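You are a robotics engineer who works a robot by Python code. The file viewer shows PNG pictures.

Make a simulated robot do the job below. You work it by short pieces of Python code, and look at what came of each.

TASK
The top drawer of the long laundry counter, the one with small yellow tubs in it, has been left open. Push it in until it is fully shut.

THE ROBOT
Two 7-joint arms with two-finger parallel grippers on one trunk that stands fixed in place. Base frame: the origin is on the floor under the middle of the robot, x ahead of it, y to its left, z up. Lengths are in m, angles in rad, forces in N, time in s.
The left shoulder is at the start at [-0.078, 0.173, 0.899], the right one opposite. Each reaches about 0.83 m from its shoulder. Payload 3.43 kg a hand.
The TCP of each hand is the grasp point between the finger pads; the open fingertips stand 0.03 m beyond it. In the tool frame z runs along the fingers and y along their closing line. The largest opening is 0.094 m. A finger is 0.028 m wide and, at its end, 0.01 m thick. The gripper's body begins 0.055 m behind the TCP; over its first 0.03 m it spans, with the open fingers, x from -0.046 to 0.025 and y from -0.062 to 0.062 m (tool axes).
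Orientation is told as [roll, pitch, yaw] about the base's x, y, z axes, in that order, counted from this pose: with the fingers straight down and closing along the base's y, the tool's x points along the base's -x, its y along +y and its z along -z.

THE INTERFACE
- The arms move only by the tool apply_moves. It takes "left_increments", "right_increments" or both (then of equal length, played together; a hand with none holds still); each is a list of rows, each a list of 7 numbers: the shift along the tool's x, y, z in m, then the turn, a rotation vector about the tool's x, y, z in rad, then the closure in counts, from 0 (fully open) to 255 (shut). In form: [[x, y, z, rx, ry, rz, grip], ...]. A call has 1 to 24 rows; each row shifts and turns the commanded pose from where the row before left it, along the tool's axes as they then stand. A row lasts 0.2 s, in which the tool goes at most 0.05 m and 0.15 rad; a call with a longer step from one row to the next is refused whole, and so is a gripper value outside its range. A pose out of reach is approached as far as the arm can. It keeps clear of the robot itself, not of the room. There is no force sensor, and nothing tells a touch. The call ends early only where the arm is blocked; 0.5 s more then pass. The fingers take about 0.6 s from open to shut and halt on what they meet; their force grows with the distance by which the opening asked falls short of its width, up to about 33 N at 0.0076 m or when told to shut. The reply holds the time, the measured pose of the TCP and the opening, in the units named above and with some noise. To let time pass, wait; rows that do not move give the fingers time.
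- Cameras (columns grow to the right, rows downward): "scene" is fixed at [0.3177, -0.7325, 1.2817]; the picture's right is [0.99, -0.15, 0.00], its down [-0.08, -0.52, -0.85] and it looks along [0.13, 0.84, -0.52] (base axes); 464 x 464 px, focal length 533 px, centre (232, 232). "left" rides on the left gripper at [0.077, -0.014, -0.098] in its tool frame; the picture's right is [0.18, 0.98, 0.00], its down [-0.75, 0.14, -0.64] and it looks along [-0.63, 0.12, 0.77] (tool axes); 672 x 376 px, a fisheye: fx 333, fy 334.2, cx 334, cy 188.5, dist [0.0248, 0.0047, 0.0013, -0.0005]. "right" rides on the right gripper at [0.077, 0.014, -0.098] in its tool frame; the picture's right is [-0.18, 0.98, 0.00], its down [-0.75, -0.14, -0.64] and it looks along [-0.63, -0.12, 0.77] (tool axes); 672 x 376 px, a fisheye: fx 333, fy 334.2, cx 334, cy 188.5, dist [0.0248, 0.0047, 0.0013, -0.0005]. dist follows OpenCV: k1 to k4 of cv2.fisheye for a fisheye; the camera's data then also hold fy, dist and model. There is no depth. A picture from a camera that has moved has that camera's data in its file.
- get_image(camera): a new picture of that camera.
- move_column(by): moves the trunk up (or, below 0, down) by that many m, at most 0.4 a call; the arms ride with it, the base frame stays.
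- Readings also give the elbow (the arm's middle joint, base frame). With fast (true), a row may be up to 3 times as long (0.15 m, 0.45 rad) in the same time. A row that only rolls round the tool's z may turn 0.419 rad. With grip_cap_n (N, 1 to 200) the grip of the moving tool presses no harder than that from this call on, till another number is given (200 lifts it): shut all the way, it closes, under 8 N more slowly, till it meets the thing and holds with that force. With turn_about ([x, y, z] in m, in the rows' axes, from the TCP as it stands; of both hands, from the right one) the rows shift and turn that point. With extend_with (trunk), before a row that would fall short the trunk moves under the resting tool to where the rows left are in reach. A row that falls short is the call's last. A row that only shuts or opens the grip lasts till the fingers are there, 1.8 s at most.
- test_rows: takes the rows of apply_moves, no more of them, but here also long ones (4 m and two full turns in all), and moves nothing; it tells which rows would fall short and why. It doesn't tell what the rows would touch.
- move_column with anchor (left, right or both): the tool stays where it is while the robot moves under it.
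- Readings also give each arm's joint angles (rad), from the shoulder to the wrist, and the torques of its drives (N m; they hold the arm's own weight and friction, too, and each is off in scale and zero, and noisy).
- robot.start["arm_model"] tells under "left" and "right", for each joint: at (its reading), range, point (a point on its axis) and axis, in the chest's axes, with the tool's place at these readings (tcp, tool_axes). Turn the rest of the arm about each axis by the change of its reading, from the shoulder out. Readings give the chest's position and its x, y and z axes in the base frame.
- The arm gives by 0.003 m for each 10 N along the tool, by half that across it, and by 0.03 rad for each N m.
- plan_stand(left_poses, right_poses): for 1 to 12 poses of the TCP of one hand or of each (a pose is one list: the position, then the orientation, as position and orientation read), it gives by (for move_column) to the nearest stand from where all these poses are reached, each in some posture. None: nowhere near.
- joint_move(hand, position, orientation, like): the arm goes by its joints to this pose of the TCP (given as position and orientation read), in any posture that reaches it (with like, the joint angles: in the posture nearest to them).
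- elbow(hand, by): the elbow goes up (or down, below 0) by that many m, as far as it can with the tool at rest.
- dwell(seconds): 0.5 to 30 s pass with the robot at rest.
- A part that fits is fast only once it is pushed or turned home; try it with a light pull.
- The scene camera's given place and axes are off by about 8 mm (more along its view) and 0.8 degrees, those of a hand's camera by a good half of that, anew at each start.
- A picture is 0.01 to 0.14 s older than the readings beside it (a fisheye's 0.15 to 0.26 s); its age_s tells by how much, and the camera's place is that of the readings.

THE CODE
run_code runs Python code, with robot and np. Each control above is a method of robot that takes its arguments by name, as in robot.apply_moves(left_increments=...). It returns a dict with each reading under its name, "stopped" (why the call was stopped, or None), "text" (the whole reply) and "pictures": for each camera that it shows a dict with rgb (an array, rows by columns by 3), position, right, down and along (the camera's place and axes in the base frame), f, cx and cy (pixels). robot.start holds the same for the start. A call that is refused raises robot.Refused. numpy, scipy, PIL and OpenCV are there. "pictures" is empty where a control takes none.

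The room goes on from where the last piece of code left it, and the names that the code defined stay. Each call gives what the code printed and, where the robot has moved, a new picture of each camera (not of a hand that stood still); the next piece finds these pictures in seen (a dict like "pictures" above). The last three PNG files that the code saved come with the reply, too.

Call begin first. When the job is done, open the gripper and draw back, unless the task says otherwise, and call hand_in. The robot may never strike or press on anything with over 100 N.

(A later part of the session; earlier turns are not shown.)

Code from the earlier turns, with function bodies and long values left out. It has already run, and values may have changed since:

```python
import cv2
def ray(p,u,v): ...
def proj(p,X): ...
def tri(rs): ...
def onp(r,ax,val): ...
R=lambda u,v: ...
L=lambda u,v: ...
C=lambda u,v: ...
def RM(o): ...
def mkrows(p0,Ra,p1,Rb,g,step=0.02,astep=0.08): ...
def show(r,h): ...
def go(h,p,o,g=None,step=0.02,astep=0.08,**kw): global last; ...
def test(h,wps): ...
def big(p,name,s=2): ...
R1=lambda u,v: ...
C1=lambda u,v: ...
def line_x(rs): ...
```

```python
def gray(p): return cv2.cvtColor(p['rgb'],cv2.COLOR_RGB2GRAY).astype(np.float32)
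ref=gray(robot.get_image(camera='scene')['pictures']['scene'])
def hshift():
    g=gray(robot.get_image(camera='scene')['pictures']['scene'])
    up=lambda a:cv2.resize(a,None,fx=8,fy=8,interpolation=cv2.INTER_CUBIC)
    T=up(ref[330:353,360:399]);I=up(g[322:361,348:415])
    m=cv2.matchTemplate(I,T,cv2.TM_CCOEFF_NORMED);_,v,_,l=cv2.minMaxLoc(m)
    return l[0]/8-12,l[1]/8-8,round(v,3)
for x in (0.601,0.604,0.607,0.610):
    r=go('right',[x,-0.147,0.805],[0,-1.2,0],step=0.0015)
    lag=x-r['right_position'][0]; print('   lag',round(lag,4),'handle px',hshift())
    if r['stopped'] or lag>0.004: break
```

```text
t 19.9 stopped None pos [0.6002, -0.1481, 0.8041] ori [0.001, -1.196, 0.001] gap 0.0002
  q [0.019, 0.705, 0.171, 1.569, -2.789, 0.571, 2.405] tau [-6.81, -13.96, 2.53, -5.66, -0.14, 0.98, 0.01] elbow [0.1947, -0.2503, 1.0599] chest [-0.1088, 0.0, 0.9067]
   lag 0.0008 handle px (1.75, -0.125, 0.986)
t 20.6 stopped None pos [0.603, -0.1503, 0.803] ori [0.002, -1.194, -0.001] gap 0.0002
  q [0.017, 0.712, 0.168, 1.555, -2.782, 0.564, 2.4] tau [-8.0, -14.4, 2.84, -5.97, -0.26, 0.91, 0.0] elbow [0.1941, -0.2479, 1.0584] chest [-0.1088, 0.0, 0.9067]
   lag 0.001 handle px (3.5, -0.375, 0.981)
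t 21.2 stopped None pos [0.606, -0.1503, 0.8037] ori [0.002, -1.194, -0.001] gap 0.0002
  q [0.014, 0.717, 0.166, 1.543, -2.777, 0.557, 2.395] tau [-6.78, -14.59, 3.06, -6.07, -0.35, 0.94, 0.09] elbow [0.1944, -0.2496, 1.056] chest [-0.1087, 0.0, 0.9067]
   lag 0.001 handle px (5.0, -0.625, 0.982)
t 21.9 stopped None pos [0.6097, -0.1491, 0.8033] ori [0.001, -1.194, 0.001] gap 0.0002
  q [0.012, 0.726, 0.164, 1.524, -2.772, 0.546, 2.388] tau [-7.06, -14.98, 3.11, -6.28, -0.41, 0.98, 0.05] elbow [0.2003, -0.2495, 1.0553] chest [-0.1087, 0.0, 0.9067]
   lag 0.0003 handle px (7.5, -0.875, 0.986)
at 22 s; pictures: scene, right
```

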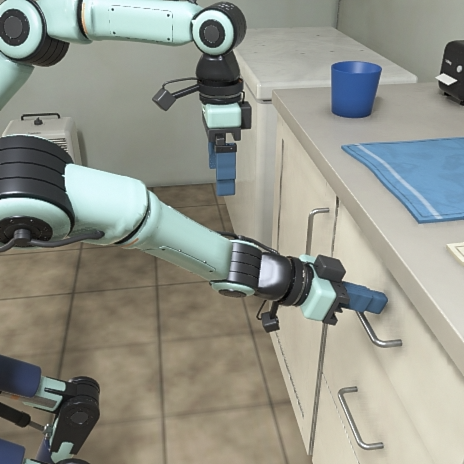

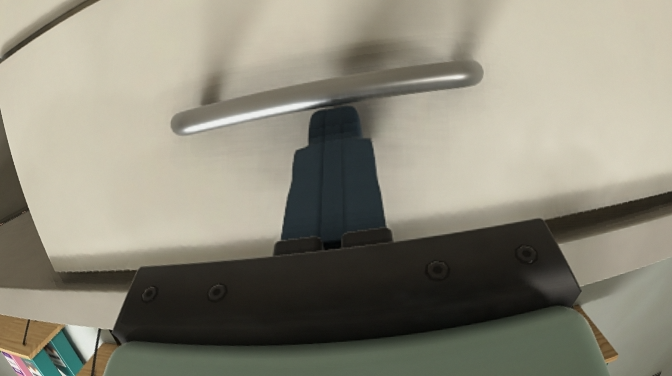

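```python
def hshift():
    g=gray(robot.get_image(camera='scene')['pictures']['scene'])
    up=lambda a:cv2.resize(a,None,fx=8,fy=8,interpolation=cv2.INTER_CUBIC)
    T=up(ref[330:353,360:399]);I=up(g[322:361,348:430])
    m=cv2.matchTemplate(I,T,cv2.TM_CCOEFF_NORMED);_,v,_,l=cv2.minMaxLoc(m)
    return l[0]/8-12,l[1]/8-8,round(v,3)
prev=hshift()[0];still=0
for x in (0.6125,0.615,0.6175,0.620,0.6225):
    r=go('right',[x,-0.147,0.805],[0,-1.2,0],step=0.00125)
    h=hshift();lag=x-r['right_position'][0]; print('   lag',round(lag,4),'handle px',h)
    still=still+1 if h[0]-prev<0.4 else 0; prev=h[0]
    if r['stopped'] or lag>0.005 or still>=2: break
big(robot.get_image(camera='scene')['pictures']['scene'],'a.png',3)
```

```text
t 22.6 stopped None pos [0.6117, -0.1491, 0.8026] ori [-0.001, -1.193, 0.001] gap 0.0002
  q [0.01, 0.731, 0.162, 1.508, -2.765, 0.538, 2.381] tau [-8.78, -16.39, 3.13, -6.5, -0.41, 1.18, -0.01] elbow [0.1962, -0.2461, 1.0501] chest [-0.1087, -0.0001, 0.9067]
   lag 0.0008 handle px (9.375, -1.125, 0.987)
t 23.2 stopped None pos [0.6144, -0.1489, 0.8042] ori [0.001, -1.193, 0.001] gap 0.0002
  q [0.009, 0.735, 0.161, 1.496, -2.759, 0.527, 2.375] tau [-7.81, -16.32, 3.05, -6.91, -0.31, 1.34, 0.01] elbow [0.1985, -0.2444, 1.0551] chest [-0.1086, 0.0, 0.9067]
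   lag 0.0006 handle px (10.75, -1.25, 0.963)
t 23.9 stopped None pos [0.6149, -0.1489, 0.8044] ori [0.002, -1.194, -0.001] gap 0.0002
  q [-0.014, 0.737, 0.127, 1.489, -2.763, 0.52, 2.4] tau [-9.22, -16.75, 3.34, -7.62, -0.67, 1.4, 0.07] elbow [0.201, -0.2377, 1.0566] chest [-0.1081, -0.0002, 0.9042]
   lag 0.0026 handle px (11.625, -1.25, 0.936)
t 24.6 stopped None pos [0.6148, -0.149, 0.8047] ori [0.002, -1.193, -0.001] gap 0.0002
  q [-0.016, 0.738, 0.127, 1.487, -2.763, 0.518, 2.4] tau [-8.31, -15.71, 3.64, -9.31, -0.77, 1.7, 0.06] elbow [0.1993, -0.2403, 1.0504] chest [-0.1086, -0.0003, 0.9042]
   lag 0.0052 handle px (11.625, -1.25, 0.933)
at 25 s; pictures: scene, right, a.png
```

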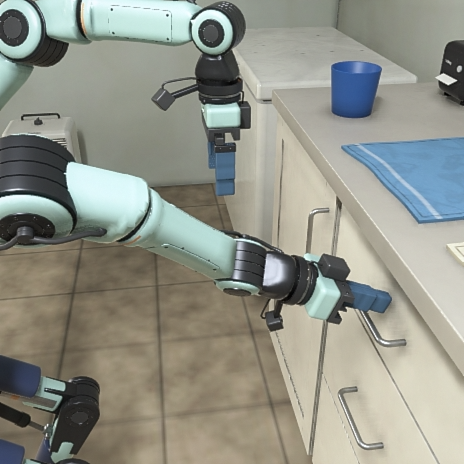

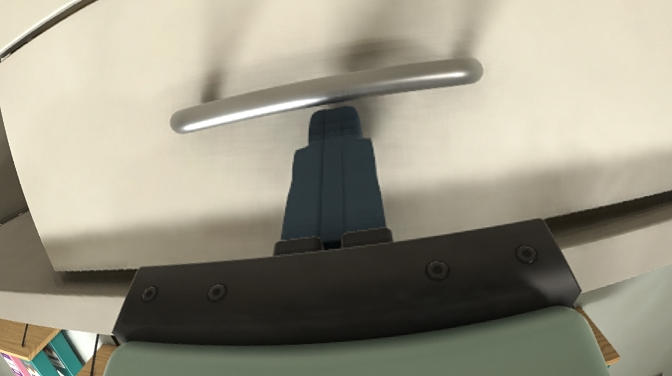

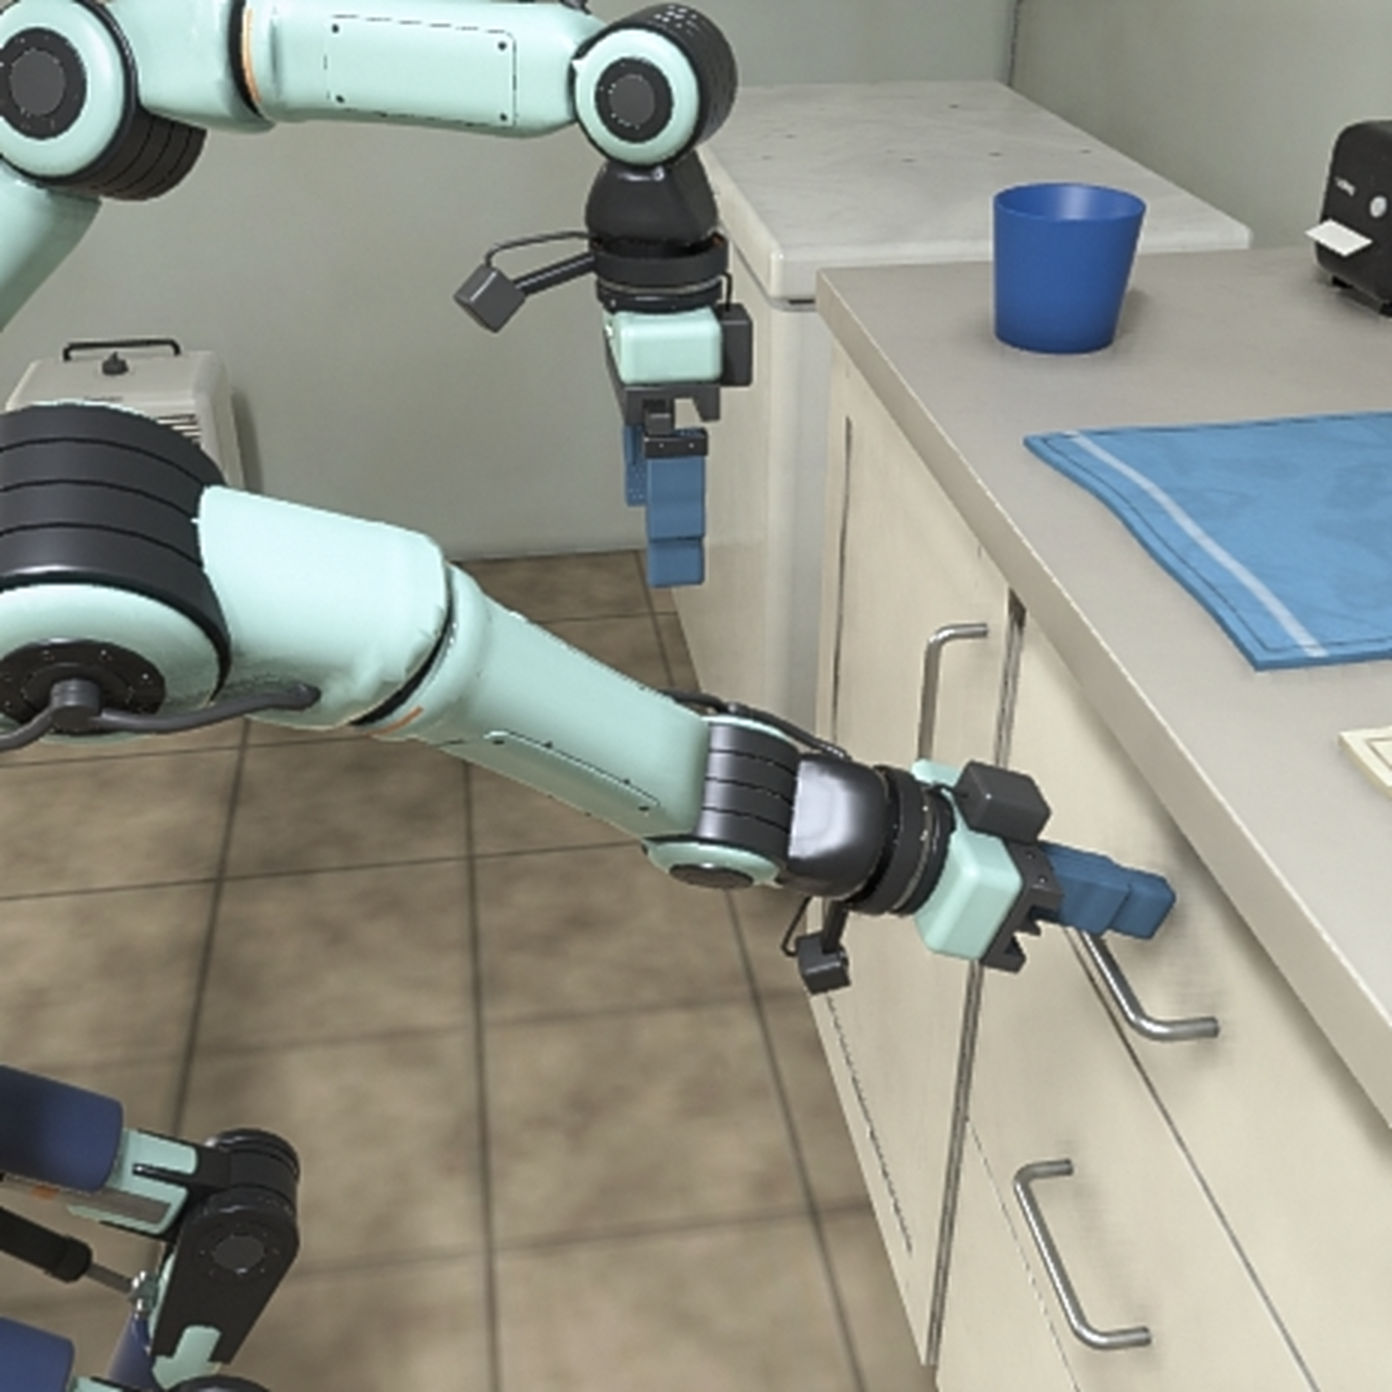

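```python
r=go('right',[0.59,-0.147,0.806],[0,-1.2,0],step=0.006); print(hshift())
r=go('right',[0.50,-0.147,0.82],[0,-1.05,0],step=0.015)
r=go('right',[0.43,-0.16,0.86],[0,-0.6,0],g=0,step=0.015)
robot.dwell(seconds=3)
print(hshift())
V2={k:robot.get_image(camera=k)['pictures'][k] for k in('scene','right','left')}
big(V2['scene'],'a.png',3);big(V2['right'],'b.png',2);big(V2['left'],'c.png',2)
```

```text
t 26.1 stopped None pos [0.591, -0.1485, 0.8035] ori [0.001, -1.194, 0.001] gap 0.0002
  q [0.01, 0.681, 0.161, 1.618, -2.798, 0.592, 2.428] tau [-7.01, -15.13, 2.8, -5.16, -0.13, 1.1, 0.02] elbow [0.1866, -0.2485, 1.0673] chest [-0.1071, -0.0002, 0.9048]
(11.625, -1.25, 0.926)
t 28.0 stopped None pos [0.501, -0.1482, 0.8193] ori [-0.005, -1.048, 0.008] gap 0.0002
  q [-0.058, 0.433, 0.106, 1.965, -2.627, 0.578, 2.368] tau [-6.04, -11.96, 2.59, -4.76, -0.27, 1.09, 0.05] elbow [0.1342, -0.2585, 1.1263] chest [-0.1087, -0.0006, 0.9059]
t 29.8 stopped None pos [0.4323, -0.1612, 0.8591] ori [0.001, -0.595, -0.002] gap 0.0937
  q [-0.253, 0.199, -0.038, 1.915, -1.018, 0.469, 0.88] tau [-4.73, -9.56, 2.25, -5.85, 0.05, -0.12, 0.0] elbow [0.0714, -0.2563, 1.1728] chest [-0.1087, -0.0006, 0.906]
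(11.5, -1.25, 0.918)
at 33 s; pictures: scene, right, a.png, b.png, c.png
```

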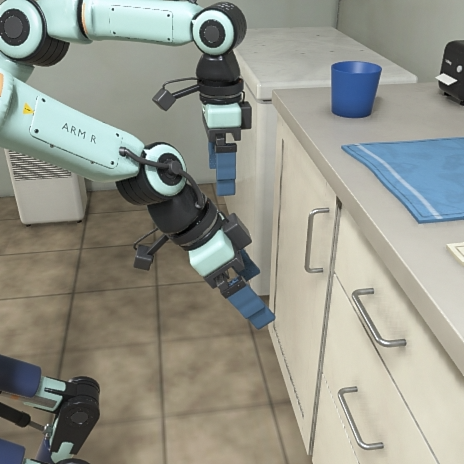

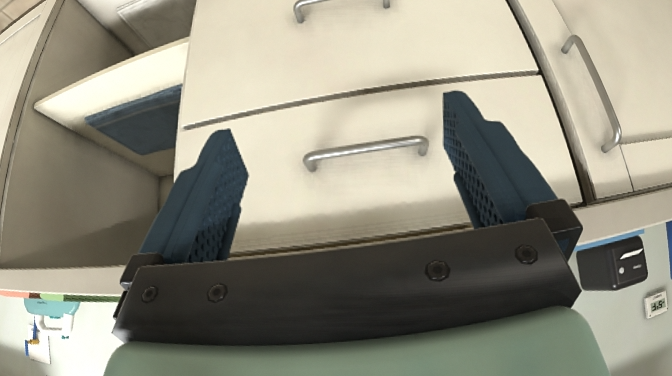

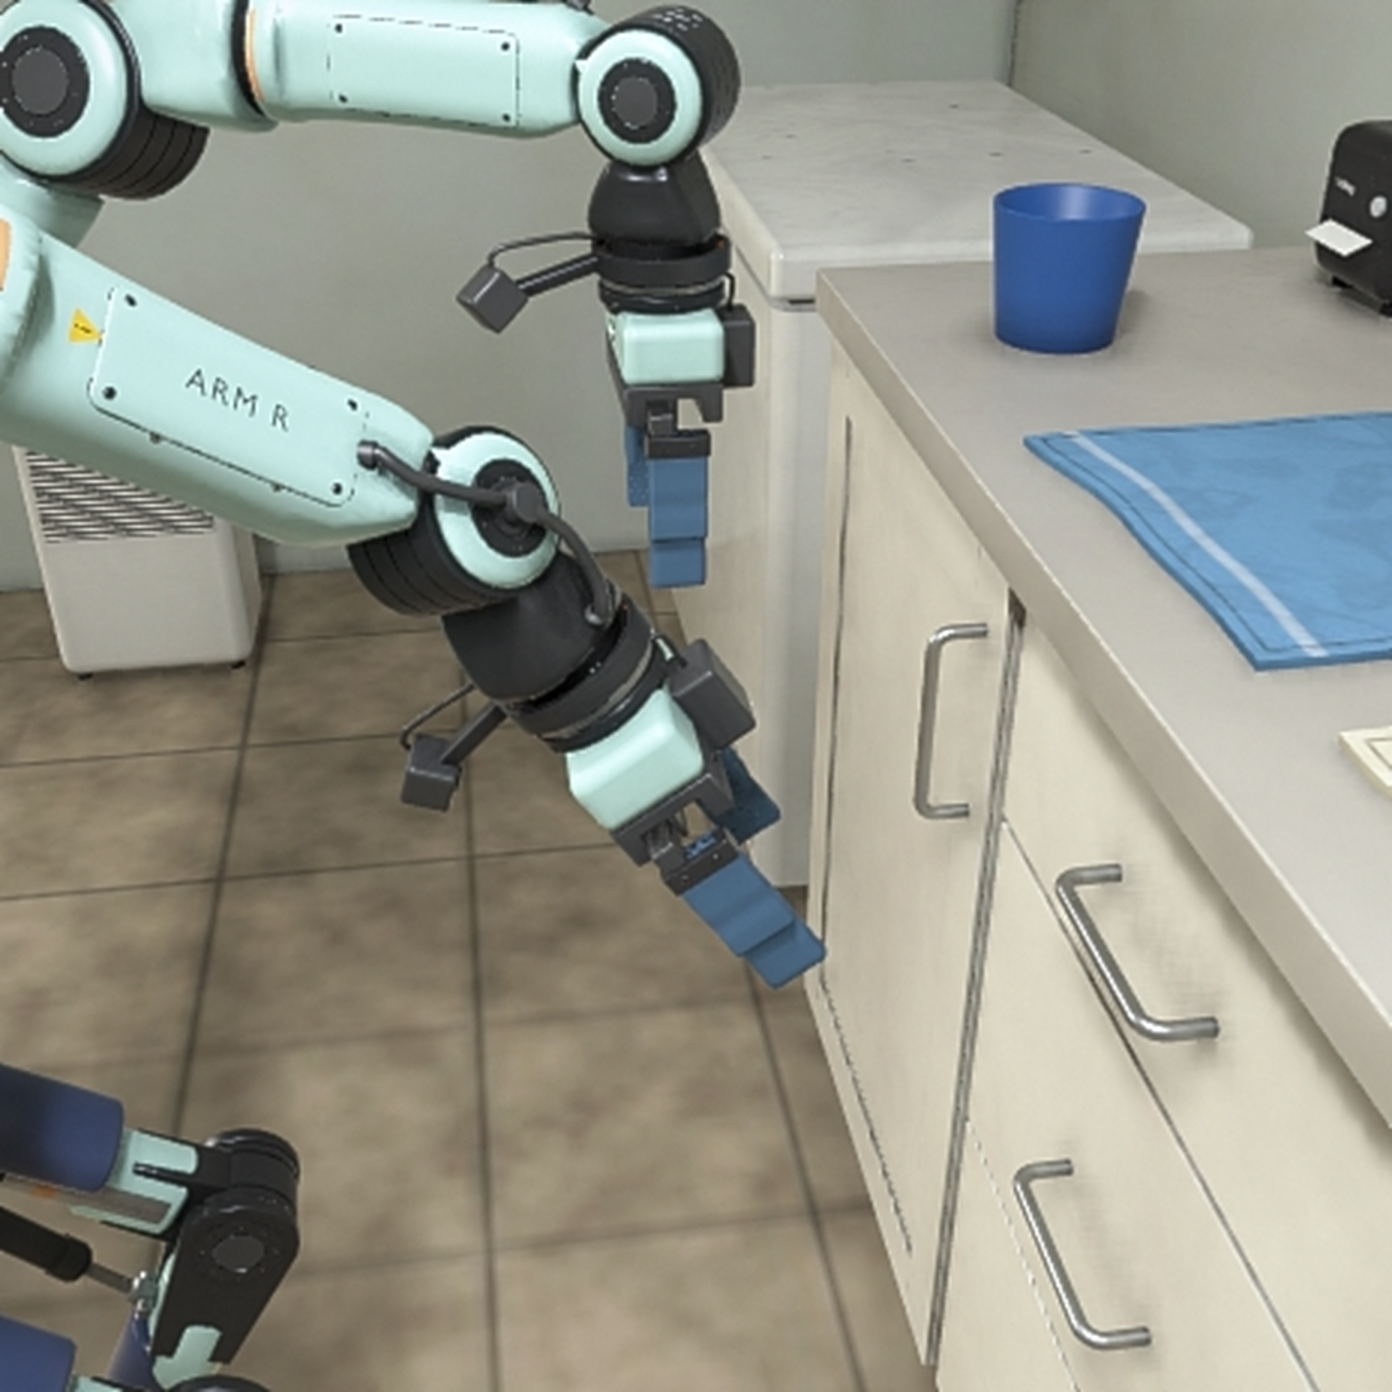

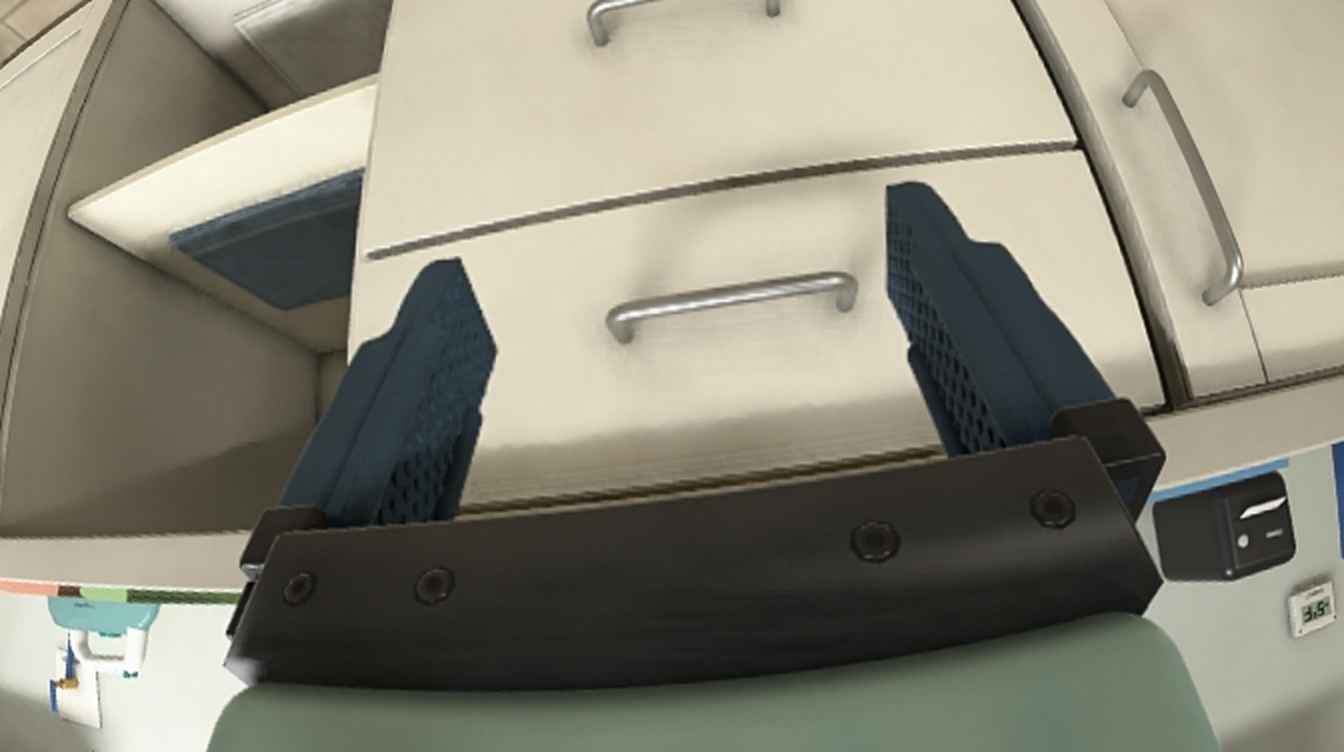

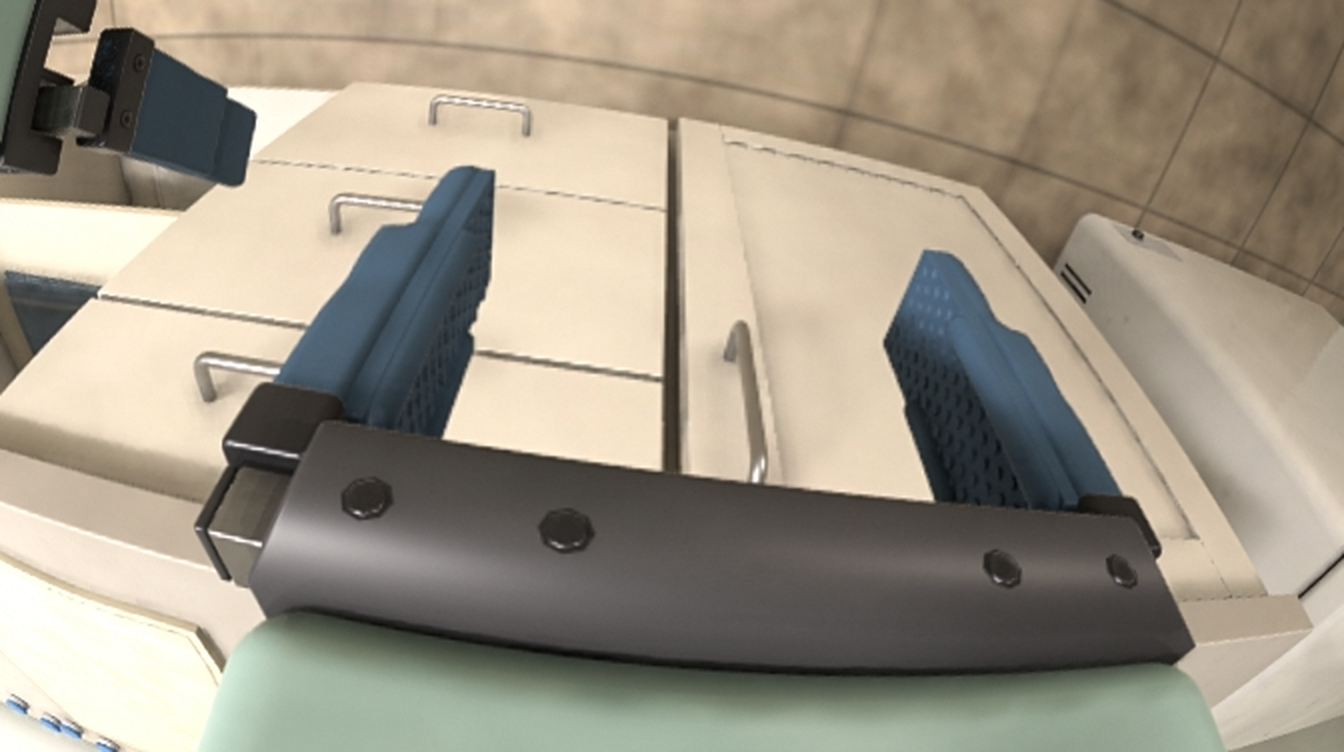

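Request:
hand_in()

```text
Handed in.
```

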